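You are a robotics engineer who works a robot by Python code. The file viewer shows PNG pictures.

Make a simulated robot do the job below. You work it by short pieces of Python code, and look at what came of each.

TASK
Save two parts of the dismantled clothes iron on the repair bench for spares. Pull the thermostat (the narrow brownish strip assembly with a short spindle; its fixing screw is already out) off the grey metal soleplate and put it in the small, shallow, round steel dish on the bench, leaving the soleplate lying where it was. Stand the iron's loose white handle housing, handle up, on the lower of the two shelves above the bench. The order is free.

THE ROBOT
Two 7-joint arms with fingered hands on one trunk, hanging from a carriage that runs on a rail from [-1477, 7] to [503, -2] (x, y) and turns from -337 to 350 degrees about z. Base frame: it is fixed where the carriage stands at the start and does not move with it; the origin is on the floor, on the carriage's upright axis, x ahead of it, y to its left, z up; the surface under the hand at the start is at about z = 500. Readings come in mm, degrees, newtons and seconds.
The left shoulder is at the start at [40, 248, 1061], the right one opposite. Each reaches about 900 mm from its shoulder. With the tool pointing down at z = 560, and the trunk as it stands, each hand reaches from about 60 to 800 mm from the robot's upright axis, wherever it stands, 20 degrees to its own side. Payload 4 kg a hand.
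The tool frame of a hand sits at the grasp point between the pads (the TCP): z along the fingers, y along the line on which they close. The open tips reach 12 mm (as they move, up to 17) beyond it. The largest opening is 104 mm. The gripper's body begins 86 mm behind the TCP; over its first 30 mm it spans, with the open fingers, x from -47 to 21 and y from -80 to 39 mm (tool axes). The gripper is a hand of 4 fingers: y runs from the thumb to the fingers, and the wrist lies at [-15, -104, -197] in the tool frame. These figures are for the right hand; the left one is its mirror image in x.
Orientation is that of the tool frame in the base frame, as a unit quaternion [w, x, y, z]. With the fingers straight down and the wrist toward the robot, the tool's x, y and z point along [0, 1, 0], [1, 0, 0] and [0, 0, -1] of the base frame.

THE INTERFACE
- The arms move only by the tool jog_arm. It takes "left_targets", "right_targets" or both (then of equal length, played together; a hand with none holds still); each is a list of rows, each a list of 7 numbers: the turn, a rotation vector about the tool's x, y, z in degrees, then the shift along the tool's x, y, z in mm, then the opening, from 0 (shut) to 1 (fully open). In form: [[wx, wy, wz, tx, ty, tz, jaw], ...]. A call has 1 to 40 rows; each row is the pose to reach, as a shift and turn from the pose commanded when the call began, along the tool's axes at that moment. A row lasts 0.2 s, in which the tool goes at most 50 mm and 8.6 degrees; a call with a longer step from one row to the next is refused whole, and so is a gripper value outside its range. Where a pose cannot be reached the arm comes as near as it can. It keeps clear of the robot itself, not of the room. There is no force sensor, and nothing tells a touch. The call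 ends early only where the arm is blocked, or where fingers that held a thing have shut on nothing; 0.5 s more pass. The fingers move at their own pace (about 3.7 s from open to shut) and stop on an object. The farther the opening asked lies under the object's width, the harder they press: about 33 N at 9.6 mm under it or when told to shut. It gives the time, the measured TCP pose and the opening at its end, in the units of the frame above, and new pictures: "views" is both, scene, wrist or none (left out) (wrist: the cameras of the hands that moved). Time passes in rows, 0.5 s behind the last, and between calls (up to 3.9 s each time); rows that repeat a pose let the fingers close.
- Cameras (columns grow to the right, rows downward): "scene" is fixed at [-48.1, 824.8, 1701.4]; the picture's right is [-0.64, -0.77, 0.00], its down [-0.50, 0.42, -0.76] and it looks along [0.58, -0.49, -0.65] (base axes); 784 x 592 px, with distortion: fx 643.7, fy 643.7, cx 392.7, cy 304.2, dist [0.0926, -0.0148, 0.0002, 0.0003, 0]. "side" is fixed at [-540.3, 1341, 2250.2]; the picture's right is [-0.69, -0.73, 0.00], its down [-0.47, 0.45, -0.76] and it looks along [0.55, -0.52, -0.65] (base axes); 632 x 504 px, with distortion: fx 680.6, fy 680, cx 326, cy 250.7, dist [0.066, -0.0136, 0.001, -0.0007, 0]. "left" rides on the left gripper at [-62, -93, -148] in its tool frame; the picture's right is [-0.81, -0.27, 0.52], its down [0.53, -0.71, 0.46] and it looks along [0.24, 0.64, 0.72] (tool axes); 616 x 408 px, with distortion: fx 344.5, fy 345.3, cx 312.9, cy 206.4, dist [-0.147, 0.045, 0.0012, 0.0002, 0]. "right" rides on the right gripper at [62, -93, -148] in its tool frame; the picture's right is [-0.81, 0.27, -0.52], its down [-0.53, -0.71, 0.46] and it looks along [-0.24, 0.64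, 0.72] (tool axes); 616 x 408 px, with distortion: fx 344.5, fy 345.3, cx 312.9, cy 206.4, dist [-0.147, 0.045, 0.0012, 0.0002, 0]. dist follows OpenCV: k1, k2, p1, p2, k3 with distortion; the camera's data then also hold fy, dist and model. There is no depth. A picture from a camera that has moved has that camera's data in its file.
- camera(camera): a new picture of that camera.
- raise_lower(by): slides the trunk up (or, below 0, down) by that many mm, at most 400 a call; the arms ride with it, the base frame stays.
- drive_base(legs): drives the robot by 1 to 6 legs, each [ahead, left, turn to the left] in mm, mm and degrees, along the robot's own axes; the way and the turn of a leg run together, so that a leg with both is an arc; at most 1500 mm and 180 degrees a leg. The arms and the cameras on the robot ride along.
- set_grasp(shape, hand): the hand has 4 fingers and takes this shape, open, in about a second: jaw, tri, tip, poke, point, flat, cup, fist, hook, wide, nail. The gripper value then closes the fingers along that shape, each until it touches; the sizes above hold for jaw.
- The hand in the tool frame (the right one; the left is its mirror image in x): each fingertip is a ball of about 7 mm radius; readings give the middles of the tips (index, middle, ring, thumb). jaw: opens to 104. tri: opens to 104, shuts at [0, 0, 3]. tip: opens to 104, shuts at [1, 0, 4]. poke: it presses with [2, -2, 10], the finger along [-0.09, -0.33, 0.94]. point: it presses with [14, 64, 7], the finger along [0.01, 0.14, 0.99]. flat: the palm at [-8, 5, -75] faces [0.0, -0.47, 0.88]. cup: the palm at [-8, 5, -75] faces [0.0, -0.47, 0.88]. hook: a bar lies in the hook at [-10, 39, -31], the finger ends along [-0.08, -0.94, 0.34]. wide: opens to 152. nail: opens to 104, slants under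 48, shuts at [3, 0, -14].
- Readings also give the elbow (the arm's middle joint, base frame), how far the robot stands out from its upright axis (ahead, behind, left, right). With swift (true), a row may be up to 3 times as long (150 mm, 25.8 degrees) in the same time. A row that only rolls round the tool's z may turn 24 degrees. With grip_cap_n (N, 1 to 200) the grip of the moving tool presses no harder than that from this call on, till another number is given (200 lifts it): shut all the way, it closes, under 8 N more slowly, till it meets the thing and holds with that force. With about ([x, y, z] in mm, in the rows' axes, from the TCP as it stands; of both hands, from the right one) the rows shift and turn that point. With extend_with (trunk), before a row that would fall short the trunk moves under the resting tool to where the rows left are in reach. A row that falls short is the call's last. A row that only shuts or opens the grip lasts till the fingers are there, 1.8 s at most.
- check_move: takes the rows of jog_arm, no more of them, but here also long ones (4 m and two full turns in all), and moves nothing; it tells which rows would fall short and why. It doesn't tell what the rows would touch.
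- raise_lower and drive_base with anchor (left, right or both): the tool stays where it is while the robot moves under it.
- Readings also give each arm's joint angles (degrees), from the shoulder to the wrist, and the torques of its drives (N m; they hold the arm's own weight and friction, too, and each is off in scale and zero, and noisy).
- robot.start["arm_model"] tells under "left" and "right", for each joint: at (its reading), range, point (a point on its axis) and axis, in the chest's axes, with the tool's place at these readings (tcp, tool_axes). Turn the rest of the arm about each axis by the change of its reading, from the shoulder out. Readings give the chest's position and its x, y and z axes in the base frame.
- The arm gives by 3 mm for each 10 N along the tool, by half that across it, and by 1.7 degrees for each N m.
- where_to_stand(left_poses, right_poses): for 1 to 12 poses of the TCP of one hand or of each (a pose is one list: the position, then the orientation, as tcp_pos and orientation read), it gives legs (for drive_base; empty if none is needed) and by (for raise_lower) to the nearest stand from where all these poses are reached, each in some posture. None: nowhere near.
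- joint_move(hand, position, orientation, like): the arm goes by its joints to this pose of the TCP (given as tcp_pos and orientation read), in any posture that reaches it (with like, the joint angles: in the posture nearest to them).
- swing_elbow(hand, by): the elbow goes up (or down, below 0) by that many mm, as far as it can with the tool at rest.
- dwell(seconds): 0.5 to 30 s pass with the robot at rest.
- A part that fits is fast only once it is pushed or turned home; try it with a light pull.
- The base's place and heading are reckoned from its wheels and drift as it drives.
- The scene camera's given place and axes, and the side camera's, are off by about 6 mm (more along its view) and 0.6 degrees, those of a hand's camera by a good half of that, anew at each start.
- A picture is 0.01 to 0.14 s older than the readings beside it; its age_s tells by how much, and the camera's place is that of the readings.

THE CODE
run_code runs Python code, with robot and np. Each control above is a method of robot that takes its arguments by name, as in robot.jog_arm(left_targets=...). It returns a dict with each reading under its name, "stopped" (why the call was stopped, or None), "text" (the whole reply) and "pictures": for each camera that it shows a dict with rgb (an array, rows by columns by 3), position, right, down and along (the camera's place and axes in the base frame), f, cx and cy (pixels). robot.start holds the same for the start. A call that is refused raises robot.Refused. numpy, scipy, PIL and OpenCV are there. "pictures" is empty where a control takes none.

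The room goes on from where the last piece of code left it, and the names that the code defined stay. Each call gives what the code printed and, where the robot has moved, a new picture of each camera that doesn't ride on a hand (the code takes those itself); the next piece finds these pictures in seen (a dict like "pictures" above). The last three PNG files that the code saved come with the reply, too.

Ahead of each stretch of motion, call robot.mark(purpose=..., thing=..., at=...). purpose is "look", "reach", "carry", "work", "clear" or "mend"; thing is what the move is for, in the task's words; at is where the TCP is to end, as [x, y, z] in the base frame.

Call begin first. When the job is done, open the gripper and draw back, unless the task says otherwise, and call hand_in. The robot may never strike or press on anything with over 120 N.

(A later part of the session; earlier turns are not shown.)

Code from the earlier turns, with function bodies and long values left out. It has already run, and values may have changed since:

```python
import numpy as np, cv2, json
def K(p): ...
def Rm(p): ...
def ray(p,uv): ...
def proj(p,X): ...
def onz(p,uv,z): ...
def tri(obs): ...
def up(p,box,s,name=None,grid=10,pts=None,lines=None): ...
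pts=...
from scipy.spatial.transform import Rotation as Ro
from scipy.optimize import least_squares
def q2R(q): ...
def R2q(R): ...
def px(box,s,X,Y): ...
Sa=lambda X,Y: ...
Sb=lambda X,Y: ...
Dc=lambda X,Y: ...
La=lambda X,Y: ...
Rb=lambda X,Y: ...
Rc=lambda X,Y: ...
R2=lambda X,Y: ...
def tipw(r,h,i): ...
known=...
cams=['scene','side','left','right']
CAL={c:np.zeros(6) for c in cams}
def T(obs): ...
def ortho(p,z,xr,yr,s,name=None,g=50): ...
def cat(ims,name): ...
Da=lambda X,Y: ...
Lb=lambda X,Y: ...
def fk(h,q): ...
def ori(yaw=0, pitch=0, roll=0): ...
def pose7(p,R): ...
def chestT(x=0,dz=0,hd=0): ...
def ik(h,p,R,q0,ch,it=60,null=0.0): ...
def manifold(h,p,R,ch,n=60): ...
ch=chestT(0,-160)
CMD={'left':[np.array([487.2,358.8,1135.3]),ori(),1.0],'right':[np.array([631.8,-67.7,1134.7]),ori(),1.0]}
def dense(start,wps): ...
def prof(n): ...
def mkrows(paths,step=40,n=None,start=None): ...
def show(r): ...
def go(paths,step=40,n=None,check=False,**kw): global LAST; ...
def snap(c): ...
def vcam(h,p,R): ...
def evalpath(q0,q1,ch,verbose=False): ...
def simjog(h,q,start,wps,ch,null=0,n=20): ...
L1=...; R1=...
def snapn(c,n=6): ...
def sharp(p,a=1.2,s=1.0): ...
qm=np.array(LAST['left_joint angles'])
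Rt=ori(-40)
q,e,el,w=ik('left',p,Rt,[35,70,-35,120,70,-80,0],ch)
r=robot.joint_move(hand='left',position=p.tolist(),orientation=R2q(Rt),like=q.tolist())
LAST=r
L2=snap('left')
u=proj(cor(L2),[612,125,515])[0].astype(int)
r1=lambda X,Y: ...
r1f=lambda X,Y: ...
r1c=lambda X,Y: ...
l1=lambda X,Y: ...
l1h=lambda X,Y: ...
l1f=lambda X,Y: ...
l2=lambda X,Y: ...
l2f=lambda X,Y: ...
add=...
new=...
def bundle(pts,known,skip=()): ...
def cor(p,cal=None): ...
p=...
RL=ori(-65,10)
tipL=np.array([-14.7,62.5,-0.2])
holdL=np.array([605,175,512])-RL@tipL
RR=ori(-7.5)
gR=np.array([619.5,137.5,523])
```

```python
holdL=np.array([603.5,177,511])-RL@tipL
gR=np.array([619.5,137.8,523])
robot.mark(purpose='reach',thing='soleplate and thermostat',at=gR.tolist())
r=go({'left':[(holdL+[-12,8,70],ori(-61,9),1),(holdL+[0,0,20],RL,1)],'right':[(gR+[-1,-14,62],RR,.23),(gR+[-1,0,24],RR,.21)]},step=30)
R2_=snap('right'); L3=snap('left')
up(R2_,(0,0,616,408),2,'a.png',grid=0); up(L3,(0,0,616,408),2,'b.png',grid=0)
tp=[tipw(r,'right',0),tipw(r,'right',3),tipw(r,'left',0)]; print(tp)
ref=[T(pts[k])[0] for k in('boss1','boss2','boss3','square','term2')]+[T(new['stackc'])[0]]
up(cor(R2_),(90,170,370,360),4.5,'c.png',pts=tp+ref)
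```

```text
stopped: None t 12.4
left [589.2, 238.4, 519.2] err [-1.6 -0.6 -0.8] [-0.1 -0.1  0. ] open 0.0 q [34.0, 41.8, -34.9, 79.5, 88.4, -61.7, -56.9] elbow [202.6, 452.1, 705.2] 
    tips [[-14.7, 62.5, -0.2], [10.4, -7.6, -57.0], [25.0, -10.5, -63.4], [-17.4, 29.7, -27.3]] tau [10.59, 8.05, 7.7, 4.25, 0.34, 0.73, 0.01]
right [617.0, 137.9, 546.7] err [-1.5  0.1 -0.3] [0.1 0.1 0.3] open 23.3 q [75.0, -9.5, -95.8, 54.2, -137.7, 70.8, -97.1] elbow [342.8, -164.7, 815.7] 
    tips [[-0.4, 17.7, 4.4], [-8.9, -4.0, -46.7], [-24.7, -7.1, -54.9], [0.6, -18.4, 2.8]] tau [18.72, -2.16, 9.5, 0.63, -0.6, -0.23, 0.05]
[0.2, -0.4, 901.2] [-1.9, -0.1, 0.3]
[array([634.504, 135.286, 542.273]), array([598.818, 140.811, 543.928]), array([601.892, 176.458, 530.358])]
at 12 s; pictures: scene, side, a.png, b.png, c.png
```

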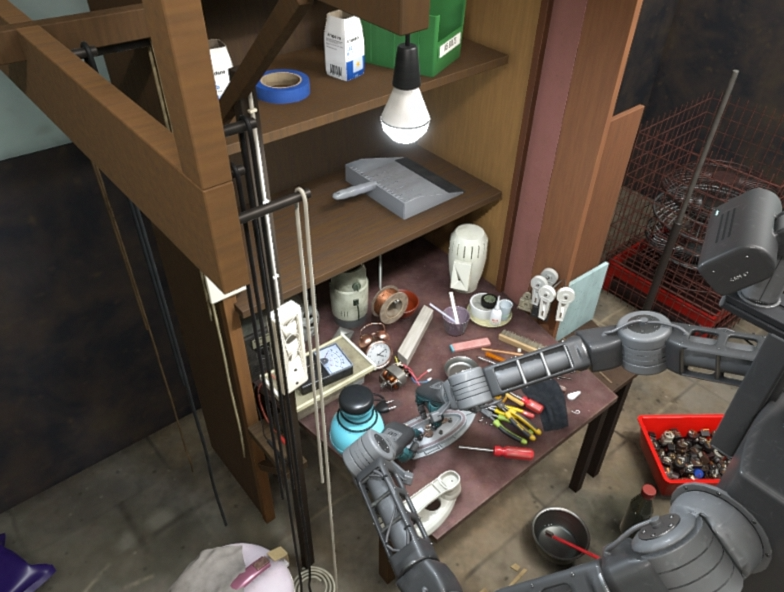

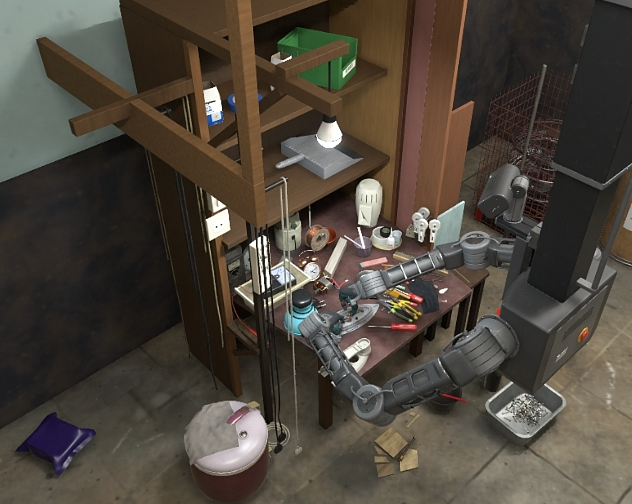

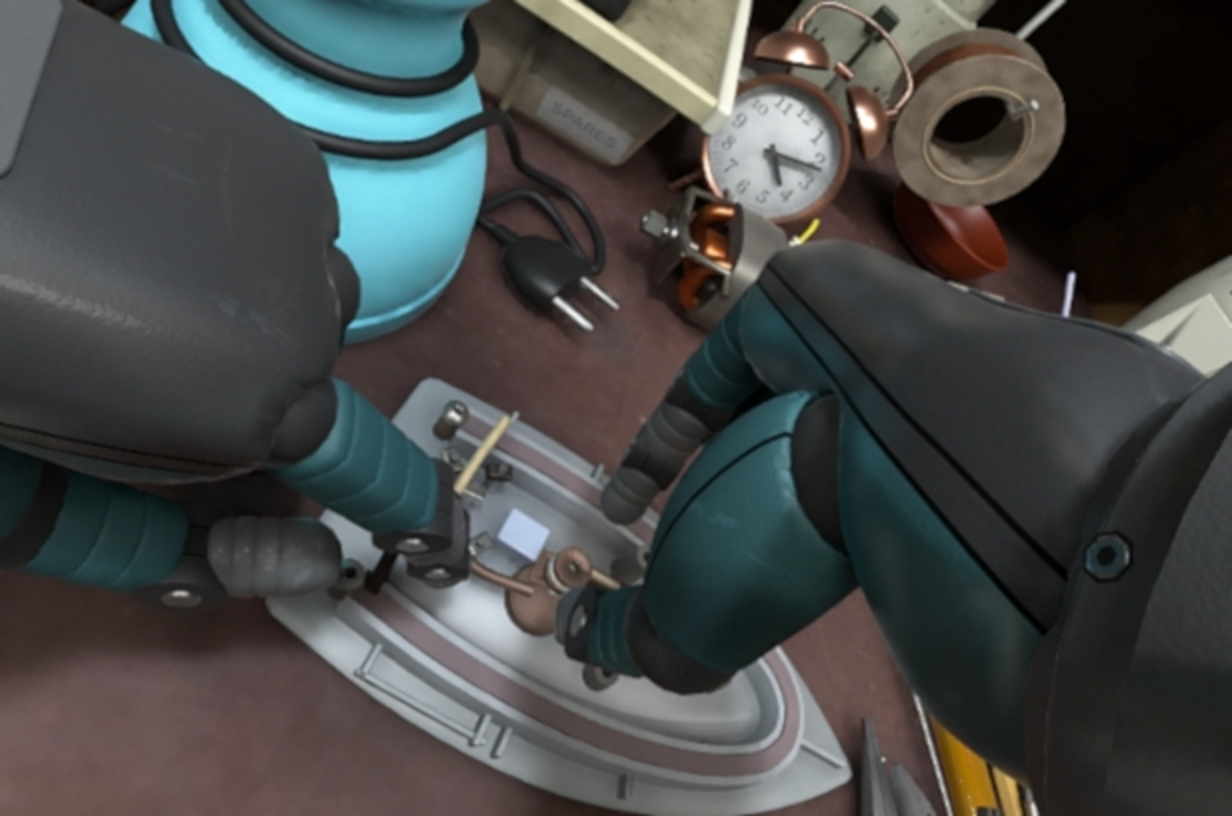

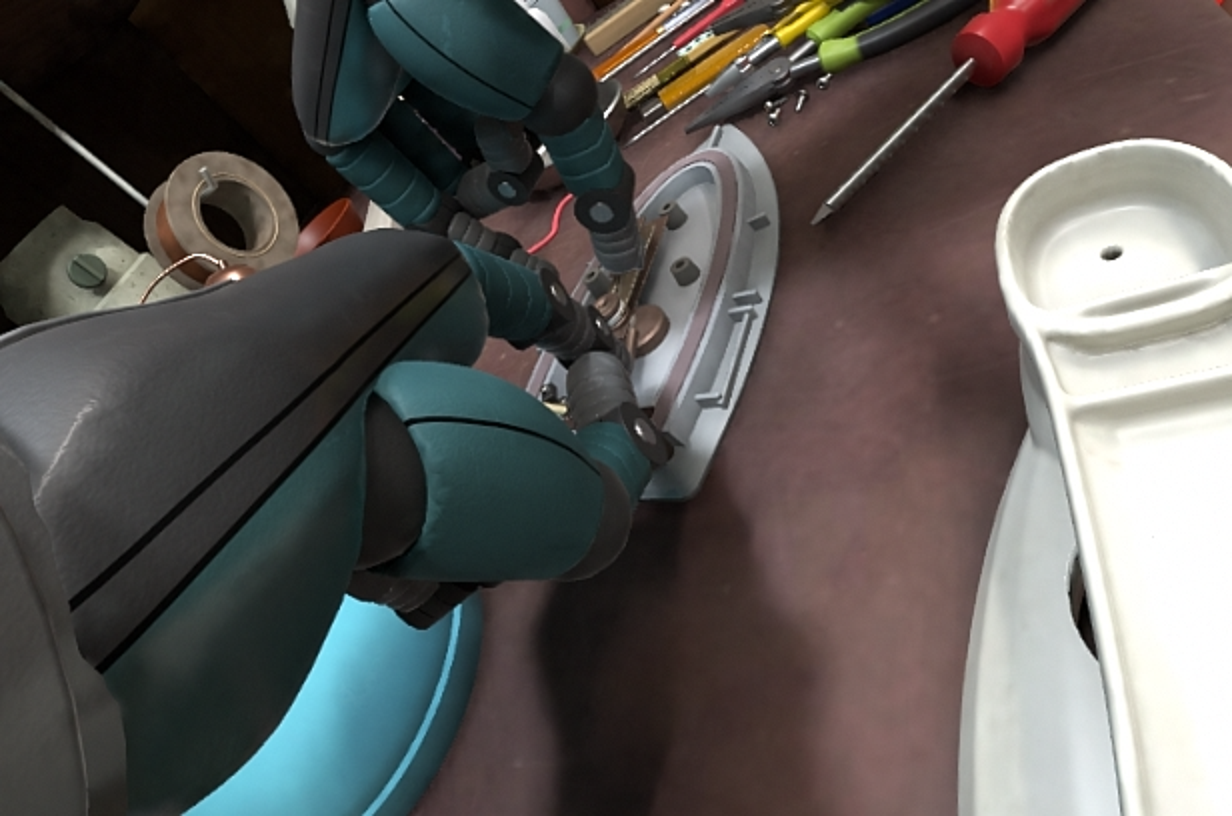

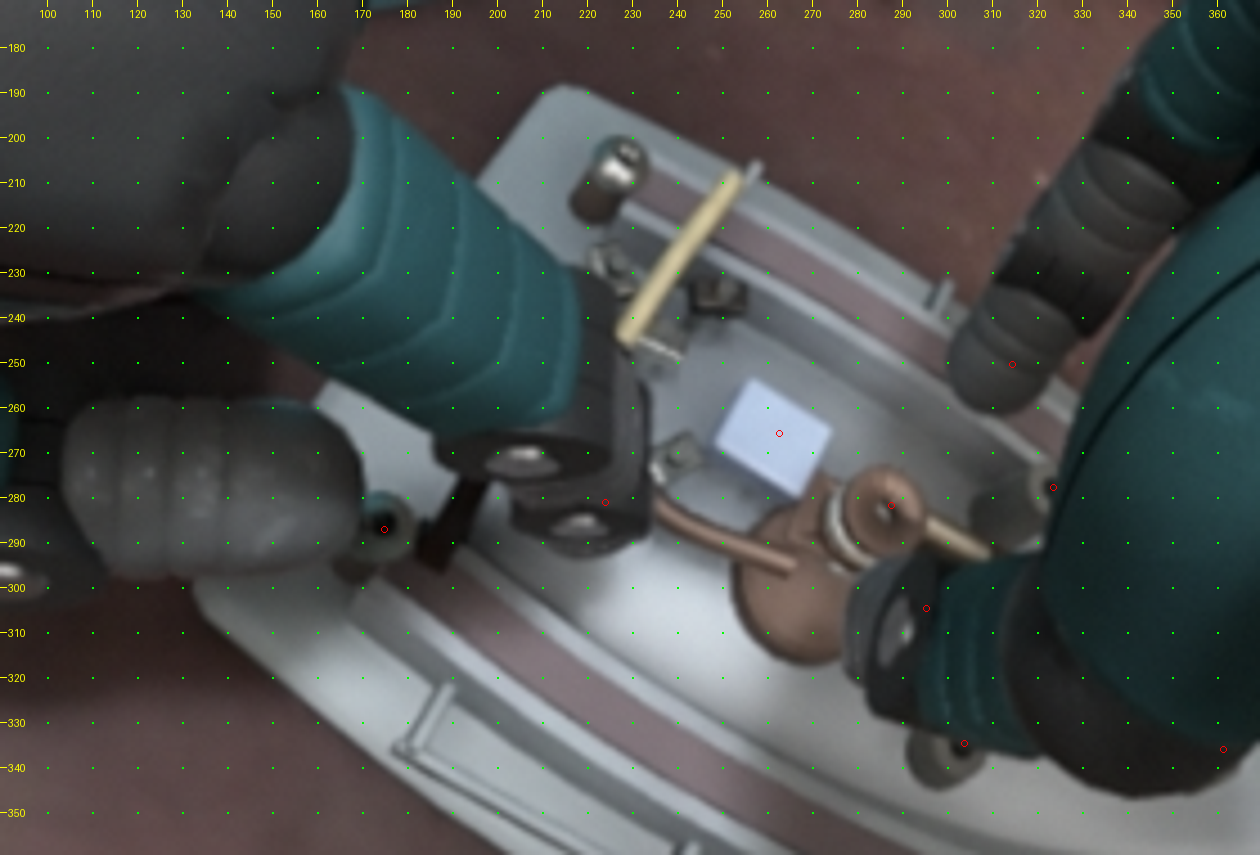

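```python
up(cor(L3),(250,60,400,230),7,'c.png',pts=tp+ref)
tauL0=np.array(LAST['left_joint torques']); tauR0=np.array(LAST['right_joint torques'])
def force(h,r,tau0,tip=(0,0,0)):
    x,Rx,P,A=fk(h,r[h+'_joint angles']); x=x+Rx@np.array(tip); J=np.cross(A,x-P)/1000
    return -np.linalg.lstsq(J,np.array(r[h+'_joint torques'])-tau0,rcond=None)[0].round(1)
gR=np.array([619.8,137.8,523])
robot.mark(purpose='reach',thing='soleplate and thermostat',at=gR.tolist())
r=go({'left':[(holdL+[1,0,-4.5],RL,1)],'right':[(gR,RR,.21)]},step=10)
print(force('left',r,tauL0,tipL),force('right',r,tauR0))
R3=snap('right'); L4=snap('left')
tp=[tipw(r,'right',0),tipw(r,'right',3),tipw(r,'left',0)]; print(tp)
up(cor(R3),(130,150,400,350),4.5,'a.png',pts=tp+ref); up(cor(L4),(240,40,420,230),6,'b.png',pts=tp+ref)
```

```text
stopped: None t 13.6
left [592.7, 239.7, 496.9] err [0.9 0.7 1.4] [-0.1 -0.2  0.2] open 0.0 q [33.2, 40.2, -35.0, 76.5, 88.6, -60.5, -60.0] elbow [202.5, 446.7, 698.4] 
    tips [[-14.5, 63.6, 0.4], [10.4, -7.6, -57.0], [25.0, -10.5, -63.4], [-17.4, 29.7, -27.3]] tau [9.43, 6.79, 6.6, 3.48, 0.15, 0.68, -0.04]
right [621.8, 136.9, 524.4] err [ 2.  -0.9  1.4] [0.1 0.1 0.3] open 23.3 q [73.2, -10.8, -97.0, 50.8, -138.5, 68.2, -97.1] elbow [340.2, -158.8, 805.6] 
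    tips [[-0.4, 17.7, 4.4], [-8.9, -4.0, -46.7], [-24.7, -7.1, -54.9], [0.6, -18.4, 2.8]] tau [19.05, -2.74, 8.83, 0.38, -0.6, -0.19, 0.08]
[0.5, -0.0, 901.2] [-1.9, -0.1, 0.3]
[-2.   2.2  3.5] [-0.5 -0.6  0.2]
[array([639.304, 134.286, 519.973]), array([603.618, 139.811, 521.628]), array([606.218, 176.798, 507.671])]
at 14 s; pictures: scene, side, c.png, a.png, b.png
```

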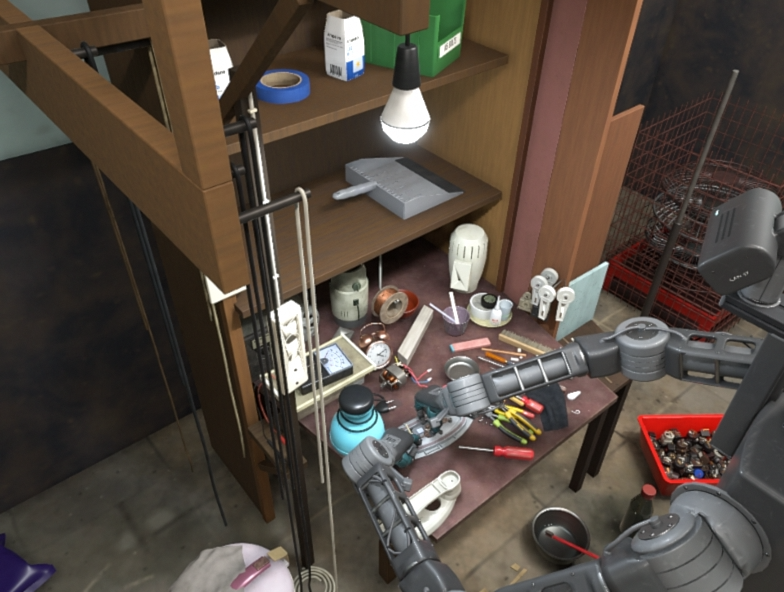

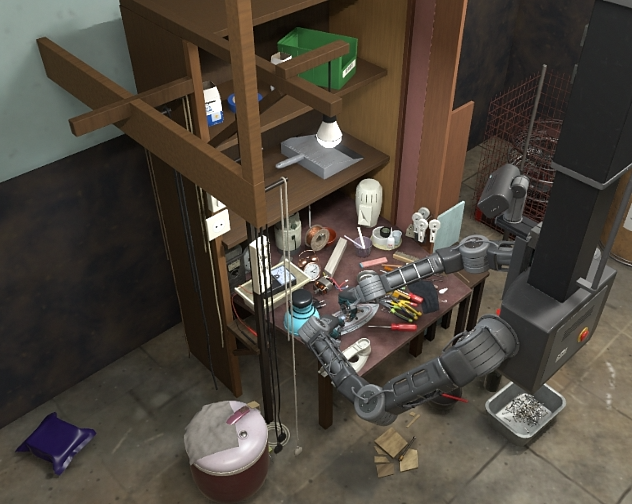

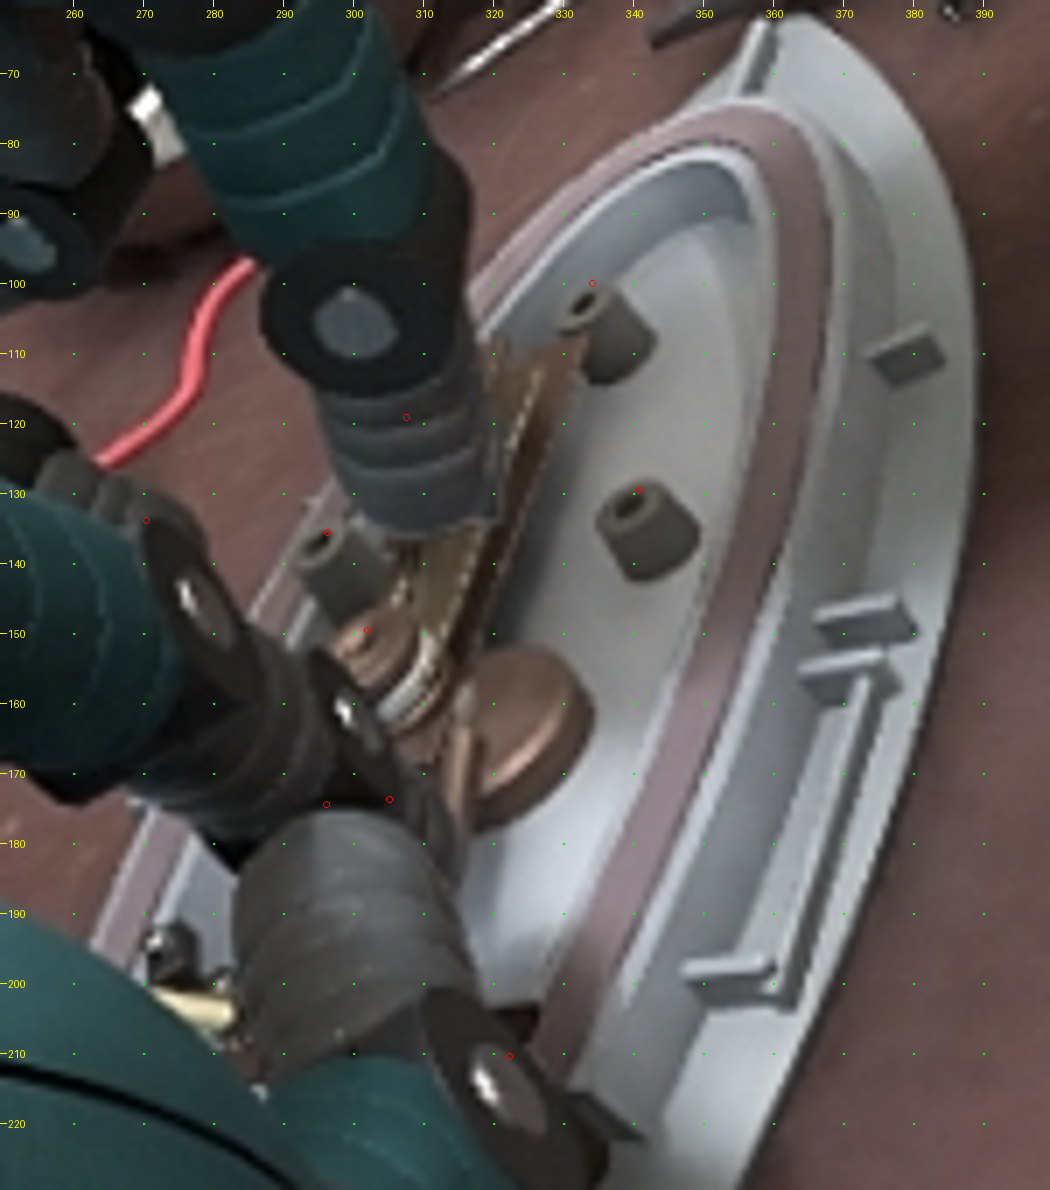

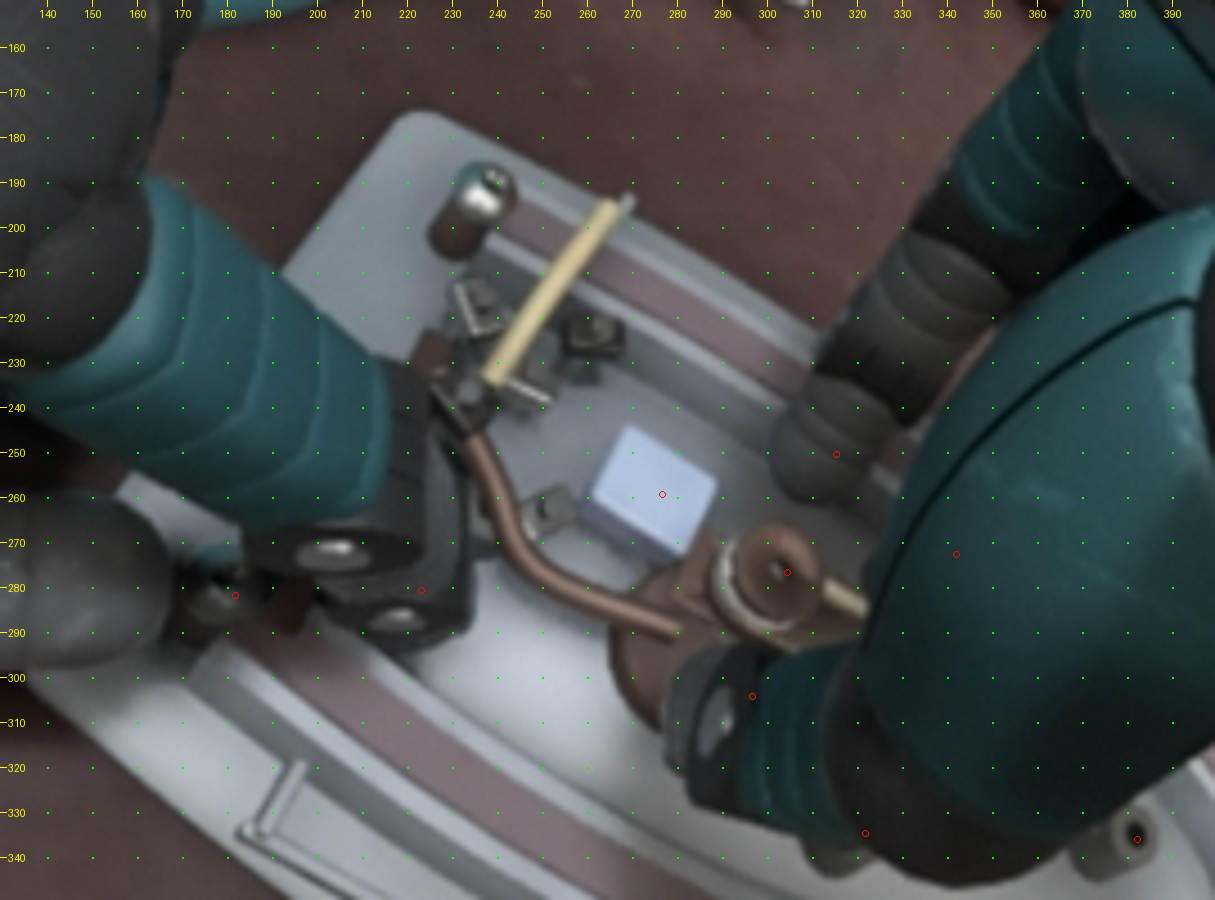

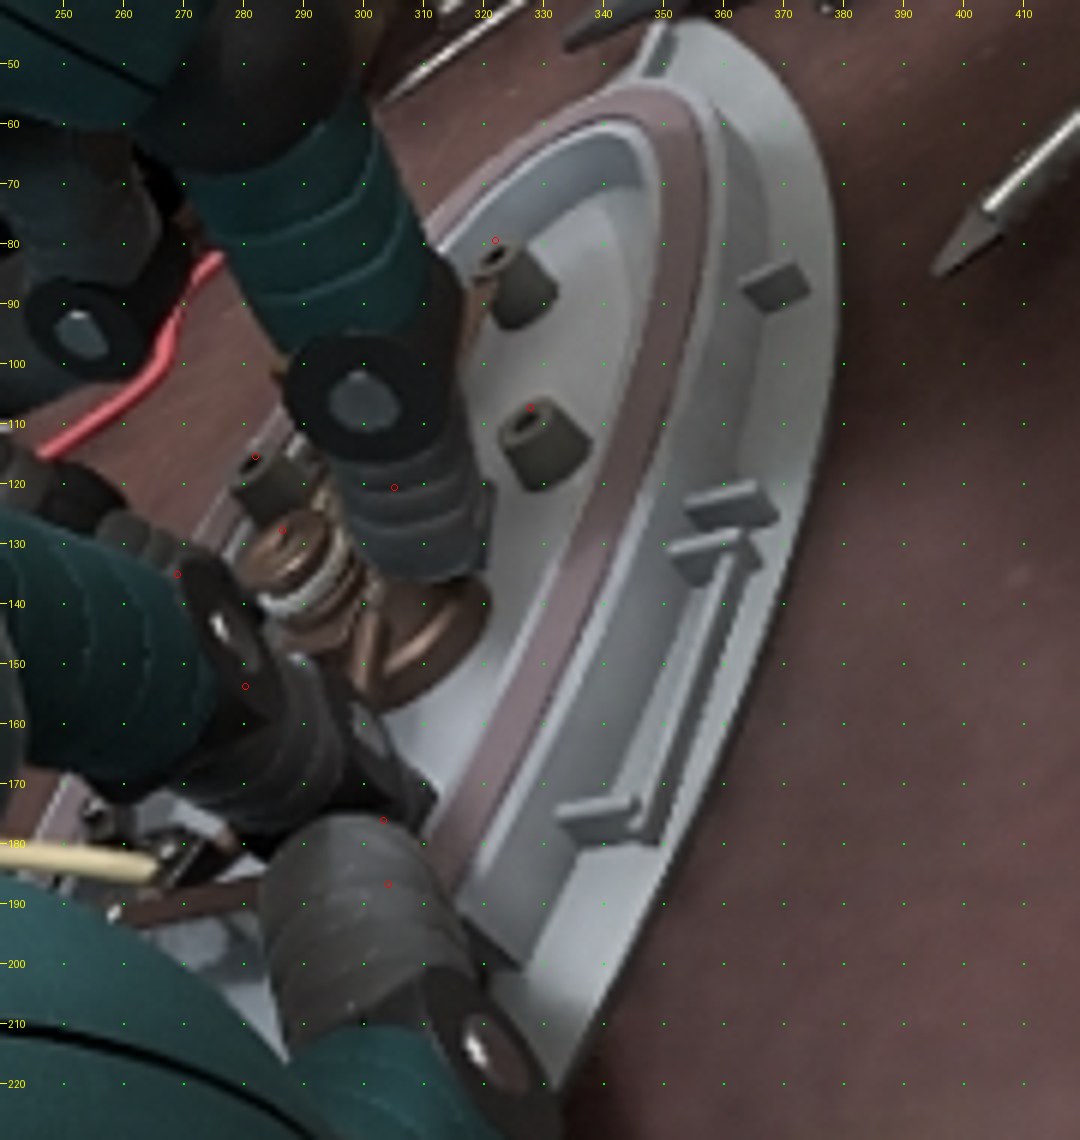

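```python
r2=lambda X,Y:(R2_,px((90,170),4.5,X,Y)); l3=lambda X,Y:(L3,px((250,60),7,X,Y)); l3f=lambda X,Y:(L3,px((0,0),2,X,Y)); r2f=lambda X,Y:(R2_,px((0,0),2,X,Y))
r3=lambda X,Y:(R3,px((130,150),4.5,X,Y)); l4=lambda X,Y:(L4,px((240,40),6,X,Y))
add={'square':[r2(773,437),r3(654,491)],'boss1':[r2(1052,487),l3(317,543),l4(249,467)],'boss2':[r2(960,748),l3(630,502),l4(525,421)],
'boss3':[l3(583,302),l4(492,256),r3(1134,835)],'term2':[r2(379,524),r3(226,590)],'tip':[r2f(851,775),l3f(724,125)],'heelfar':[r2(562,84),r3(418,110)],
'hole':[l3f(1111,254)],'knob':[l3f(86,268)],'sw':[r2f(884,19)],'pin1':[r2f(617,307)],'clock':[r2f(776,155)],'hstepfar':[l3f(1064,403)]}
for k,v in add.items(): pts[k]=pts[k]+v
new['stackc']+=[r2(885,510),r3(779,571),l4(284,537)]
known.append((tipw(LAST,'right',0),[r3(826,455)]))
bundle(pts,known,skip=('spindle','end','end2','dish','bulb','stack','disc','shelfLb','drill'))
for k in add: print(k,*T(pts[k]))
for k,v in new.items(): print(k,*T(v))
print('spot',T(pts['spot'])[0],'shelfL',T(pts['shelfL'])[0],'dustn',T(pts['dustn'])[0])
for n_,p in dict(R2=R2_,R3=R3,L3=L3,L4=L4).items(): print(n_,p['e'][:3],Rm(p).T@p['e'][3:])
```

```text
{'scene': array([-0.007,  0.512, -0.603,  3.417, -2.448,  5.225]), 'side': array([-0.043,  0.086,  0.18 ,  1.296,  0.604, -1.694]), 'left': array([0.213, 0.069, 0.036, 0.703, 1.017, 8.943]), 'right': array([ 0.171, -0.088,  0.174,  2.63 , -1.387,  0.63 ])} 81.29002770626153
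square [628.6 153.  512.5] [[-0.2, 0.1], [0.1, 0.1], [-0.1, 0.1], [0.2, 0.0], [-0.1, -0.0], [0.0, -0.1], [-0.0, -0.1], [0.2, -0.4], [0.3, -0.0]]
boss1 [634.9 113.4 518.6] [[0.0, -0.2], [-0.1, 0.1], [0.2, -0.3], [-0.2, -0.1], [-0.1, 0.1], [0.0, 0.2], [-0.2, 0.4], [0.1, 0.2], [0.2, 0.1]]
boss2 [598.7 115.3 509.5] [[-0.1, 0.2], [0.0, -0.0], [-0.0, 0.0], [0.1, -0.3], [0.1, 0.3], [0.1, 0.0], [0.1, 0.1], [0.3, -0.4], [0.2, 0.3], [0.1, 0.1]]
boss3 [609.7  74.9 512.1] [[-0.1, -0.0], [0.1, 0.1], [0.1, 0.1], [0.0, -0.4], [-0.1, 0.0], [0.1, -0.1], [0.2, -0.3], [-0.0, -0.0], [-0.1, 0.2]]
term2 [596.1 196.  515. ] [[-0.0, -0.2], [0.0, -0.1], [-0.2, -0.1], [-0.2, 0.8], [0.1, -0.0], [-0.0, -0.1], [-0.3, 1.3], [-0.3, -0.0]]
tip [594.2   3.2 500.7] [[-0.0, -0.3], [-0.0, -0.2], [-0.0, -0.0], [-0.4, 0.1], [-0.0, -0.0], [1.5, -0.4]]
heelfar [673.5 196.7 500.2] [[-0.3, -0.2], [-0.1, 0.1], [0.1, -0.1], [0.0, -0.1], [-0.3, -0.0], [-0.0, 0.9]]
hole [473.7 203.6 538.4] [[0.1, 0.1], [-0.1, 0.3], [-0.1, 0.0], [0.1, -0.5], [-0.4, -0.3], [0.4, -1.1]]
knob [1009.2   44.1  646.1] [[0.1, 0.1], [-0.1, 0.2], [0.0, 0.0], [0.4, -0.2], [0.4, -0.1], [-0.2, -0.4], [-0.6, 1.0]]
sw [1006.6   48.8  596. ] [[-0.0, 0.5], [-0.2, 0.1], [0.1, -0.3], [-0.3, -0.0], [0.4, -0.2], [-0.1, 0.2], [0.0, -0.7], [-0.0, 1.1]]
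pin1 [736.7 142.  512.1] [[0.2, 0.1], [0.1, 0.0], [0.3, -0.3], [0.2, 0.2], [-0.0, 0.1], [-0.6, 0.0], [0.4, 0.0]]
clock [852.6  95.9 550.1] [[0.7, -0.2], [0.0, 0.5], [-0.1, -0.3], [-0.2, 0.1], [-0.5, -0.5], [0.4, 0.1], [-0.1, -1.1]]
hstepfar [489.4 247.8 555.8] [[-0.1, 0.3], [0.4, 0.5], [-0.5, -0.6], [-0.1, 0.2], [-3.1, -1.0]]
stackc [620.7 138.2 521.3] [[-0.4, 0.4], [0.0, 0.2], [0.3, -0.3], [0.3, -0.1], [0.5, 0.1], [-0.9, 0.6]]
spintop [618.  115.9 530.1] [[0.2, 0.2], [-0.3, -0.1], [0.3, 0.2]]
whiteA [622.5 131.1 518.7] [[0.7, 1.6], [-0.4, 0.1], [-0.5, 0.2]]
whiteB [623.2 120.3 516.2] [[0.1, 0.5], [-0.2, -0.2], [-0.0, 0.3]]
upEndFar [619.6  89.8 520.6] [[0.2, 0.5], [-0.2, -0.2], [0.1, 0.3]]
upEndNear [612.4  90.6 520.1] [[-0.1, -0.2], [-0.2, -0.3], [0.5, 0.2]]
loEndFar [618.5  79.9 512.1] [[-0.1, 0.3], [-0.1, -0.3], [0.1, 0.3]]
loEndNear [608.4  81.1 510.6] [[-0.5, -0.4], [0.0, -0.4], [0.4, 0.2]]
midEndNear [609.8  91.8 515.5] [[-0.1, -0.3], [0.1, 0.2], [0.1, -0.2]]
midStart [615.9 141.8 515.4] [[-0.5, -1.2], [0.4, -0.1], [0.4, -0.2]]
discc [613.2 140.1 508.6] [[0.2, 0.4], [0.0, 0.2], [-0.4, -0.1]]
wireroot [612.6 145.6 512.4] [[-0.1, 0.3], [0.0, -0.2], [-0.1, 0.2]]
ribNear1 [572.9 100.3 505.8] [[-0.4, -0.4], [-0.0, -0.5], [0.5, 0.3]]
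ribNear2 [575.1 140.2 507.1] [[-0.1, -0.1], [0.1, -0.0], [0.0, 0.0]]
ribNear3 [584.9 181.  505.3] [[0.1, 0.2], [-0.3, -0.3], [0.4, 0.3]]
hfront [472.8 189.8 552.4] [[0.1, 0.1], [-0.1, -0.1]]
spot [646.1 220.2 498.5] shelfL [916.1 403.9 819.7] dustn [968.8 -79.9 823.4]
R2 [ 0.006 -0.057 -0.046] [ 0.424 -0.117  0.062]
R3 [-0.057  0.028  0.035] [ 0.087 -0.331 -0.294]
L3 [-0.026  0.105 -0.09 ] [ 0.109 -0.576  0.045]
L4 [ 0.019  0.002 -0.   ] [-0.081 -0.161  0.14 ]
at 14 s; pictures: none, as the robot has not moved
```

```python
gR=np.array([619.8,138.0,520.5])
robot.mark(purpose='reach',thing='thermostat',at=gR.tolist())
def rel(h,p,R,j):
    return np.concatenate([Ro.from_matrix(CMD[h][1].T@R).as_rotvec(degrees=True),(np.array(p)-CMD[h][0])@CMD[h][1],[j]]).tolist()
def rows_go(seq,**kw):
    global LAST
    r=robot.jog_arm(**{h+'_targets':[rel(h,*w) for w in ws] for h,ws in seq.items()},**kw); LAST=r
    for h,w in seq.items(): CMD[h]=[np.array(w[-1][0],float),w[-1][1],w[-1][2]]
    show(r)
    if r['stopped']: print(r['text'])
    return r
pL=holdL+[0,0,-9.5]
r=rows_go({'left':[(holdL+[.5,0,-7.5],RL,1),(pL,RL,1),(pL,RL,1),(pL,RL,1)],'right':[(gR+[0,0,1],RR,.21),(gR,RR,.21),(gR,RR,0),(gR,RR,0)]},grip_cap_n=25)
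print(force('left',r,tauL0,tipL),force('right',r,tauR0))
R4=snap('right'); L5=snap('left')
tp=[tipw(r,'right',0),tipw(r,'right',3),tipw(r,'left',0)]; print(tp)
ref=[T(pts[k])[0] for k in('boss1','boss2','boss3','square','term2','term1','tip')]+[T(new['stackc'])[0]]
up(cor(R4),(130,150,400,350),4.5,'a.png',pts=tp+ref); up(cor(L5),(240,40,420,230),6,'b.png',pts=tp+ref)
```

```text
stopped: None t 15.9
left [591.6, 238.6, 495.9] err [ 0.8 -0.4  5.4] [-1.  -0.3  0. ] open 0.0 q [32.7, 40.0, -34.6, 76.3, 89.3, -60.1, -60.9] elbow [201.4, 443.4, 694.7] 
    tips [[-12.9, 63.4, 0.2], [10.4, -7.6, -57.0], [25.0, -10.5, -63.4], [-17.4, 29.7, -27.3]] tau [7.73, 7.98, 4.13, 2.14, -0.93, -0.06, -0.15]
right [619.0, 138.1, 520.0] err [-0.8  0.1 -0.5] [0.1 0.1 0.3] open 7.0 q [72.9, -10.9, -97.2, 50.7, -138.6, 68.0, -96.9] elbow [338.3, -155.8, 804.2] 
    tips [[1.9, 6.5, 2.7], [-8.2, -3.1, -54.1], [-24.9, -6.6, -61.4], [0.2, -12.2, 2.3]] tau [19.63, -1.58, 8.61, -0.92, -1.06, -0.01, -0.04]
[0.4, -0.0, 901.2] [-1.9, -0.1, 0.3]
[-0.8  1.   7.1] [-3.1 -0.1  1. ]
[array([625.684, 139.172, 517.293]), array([606.919, 139.835, 517.719]), array([606.295, 176.735, 507.851])]
at 16 s; pictures: scene, side, a.png, b.png
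```

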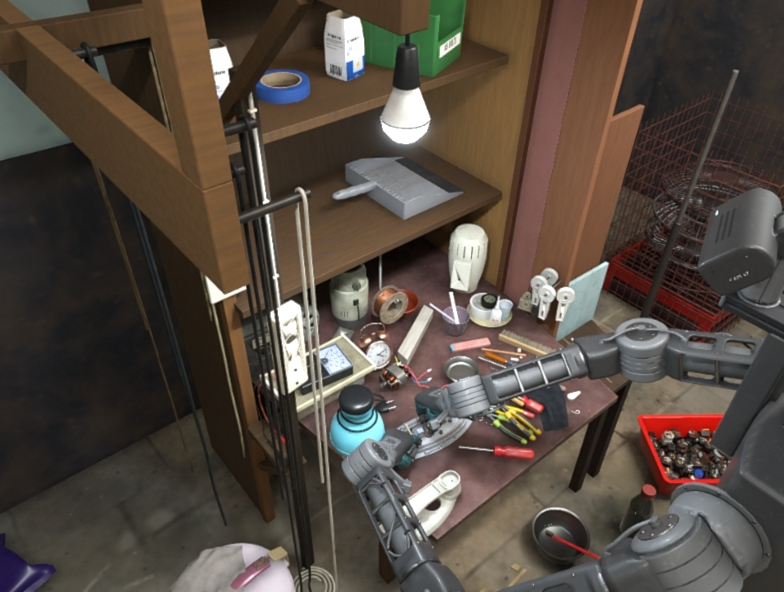

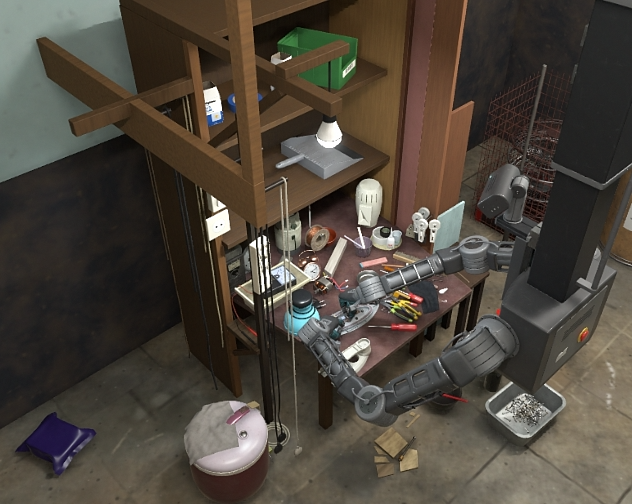

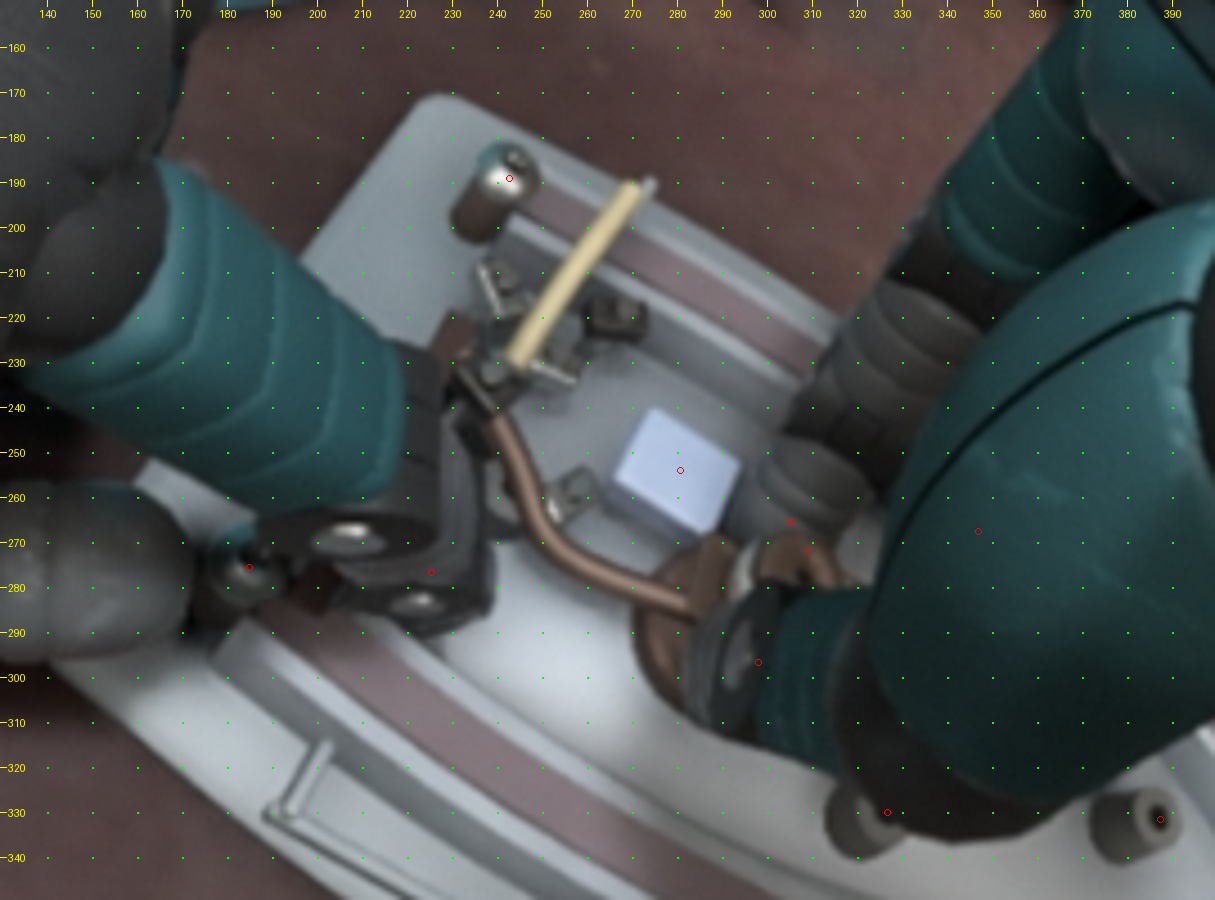

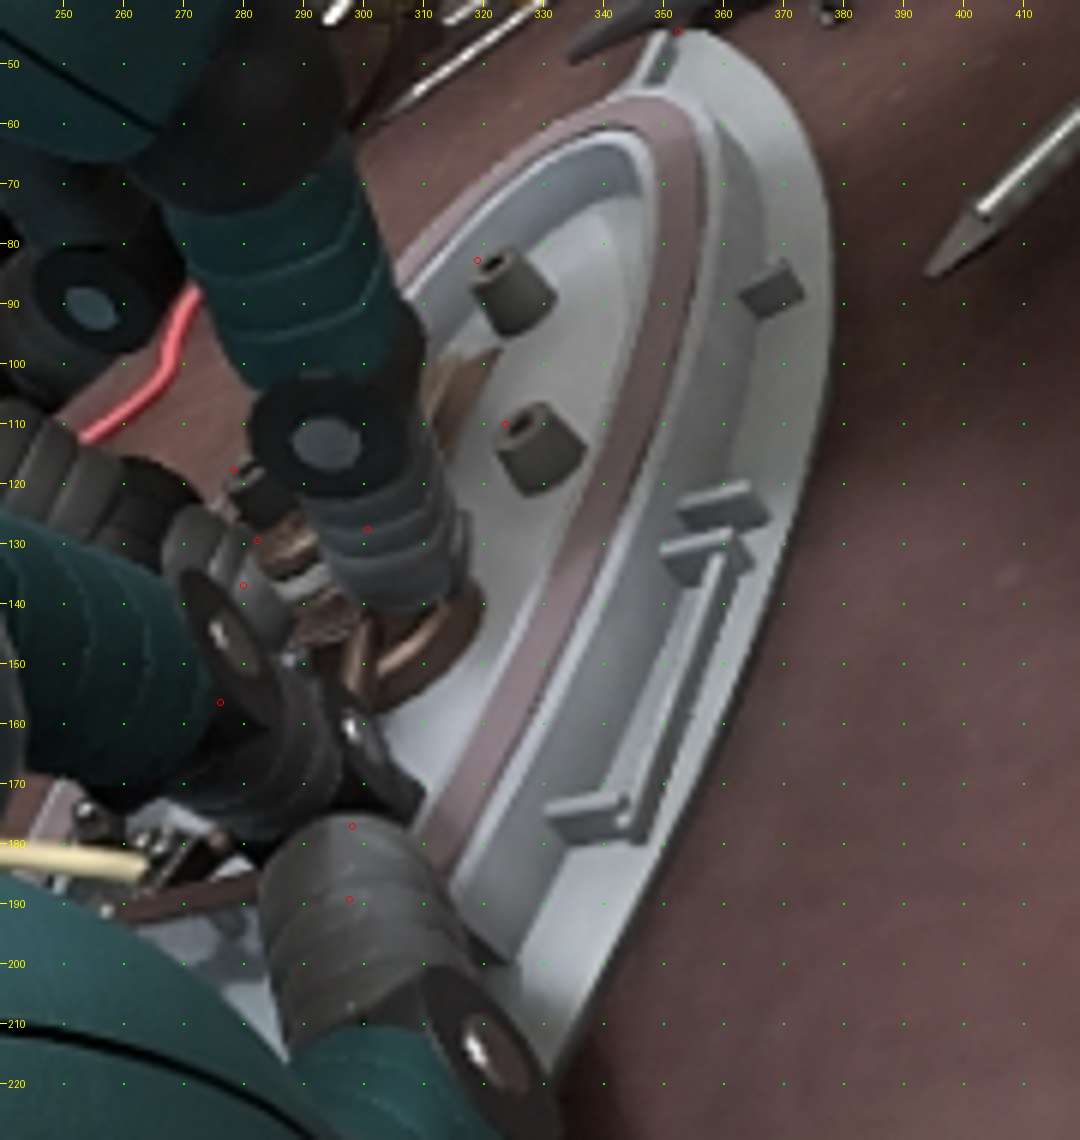

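```python
robot.mark(purpose='work',thing='thermostat',at=(gR+[0,0,26]).tolist())
r=rows_go({'right':[(gR+[0,0,d],RR,0) for d in(1.5,4,7,10,14,18,22,26)]})
print(force('left',r,tauL0,tipL),force('right',r,tauR0))
R5=snap('right'); L6=snap('left')
tp=[tipw(r,'right',0),tipw(r,'right',3),tipw(r,'left',0)]; print(tp)
up(cor(R5),(130,170,430,408),4,'a.png',pts=tp+ref); up(cor(L6),(220,20,420,230),5.5,'b.png',pts=tp+ref)
up(snap('scene'),(380,370,490,470),10,'c.png')
```

```text
stopped: None t 18.6
left [593.1, 236.7, 494.8] err [ 2.3 -2.3  4.3] [-1.1 -0.5  0.1] open 96.0 q [32.7, 40.0, -34.6, 76.3, 89.3, -60.1, -60.8] elbow [203.3, 444.6, 695.0] 
    tips [[-14.5, 61.8, -0.1], [10.4, -7.6, -57.0], [25.0, -10.5, -63.4], [-17.4, 29.7, -27.3]] tau [7.76, 8.19, 4.31, 2.16, -1.02, -0.1, -0.11]
right [621.8, 138.0, 547.5] err [2. 0. 1.] [0.  0.  0.3] open 7.0 q [74.4, -9.7, -94.5, 53.6, -138.7, 71.0, -97.9] elbow [340.7, -163.6, 814.0] 
    tips [[0.9, 7.2, 3.8], [-8.3, -1.6, -57.8], [-25.1, -4.9, -64.8], [-1.4, -11.5, 1.9]] tau [19.11, -2.58, 9.14, 0.67, -0.53, -0.15, 0.02]
[0.4, 0.6, 902.3] [-1.9, -0.1, 0.3]
[-0.6  0.6  6.8] [ 0.5  0.1 -0.6]
[array([629.056, 137.988, 543.7  ]), array([610.215, 138.056, 545.6  ]), array([605.662, 175.66 , 506.876])]
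at 19 s; pictures: scene, side, a.png, b.png, c.png
```

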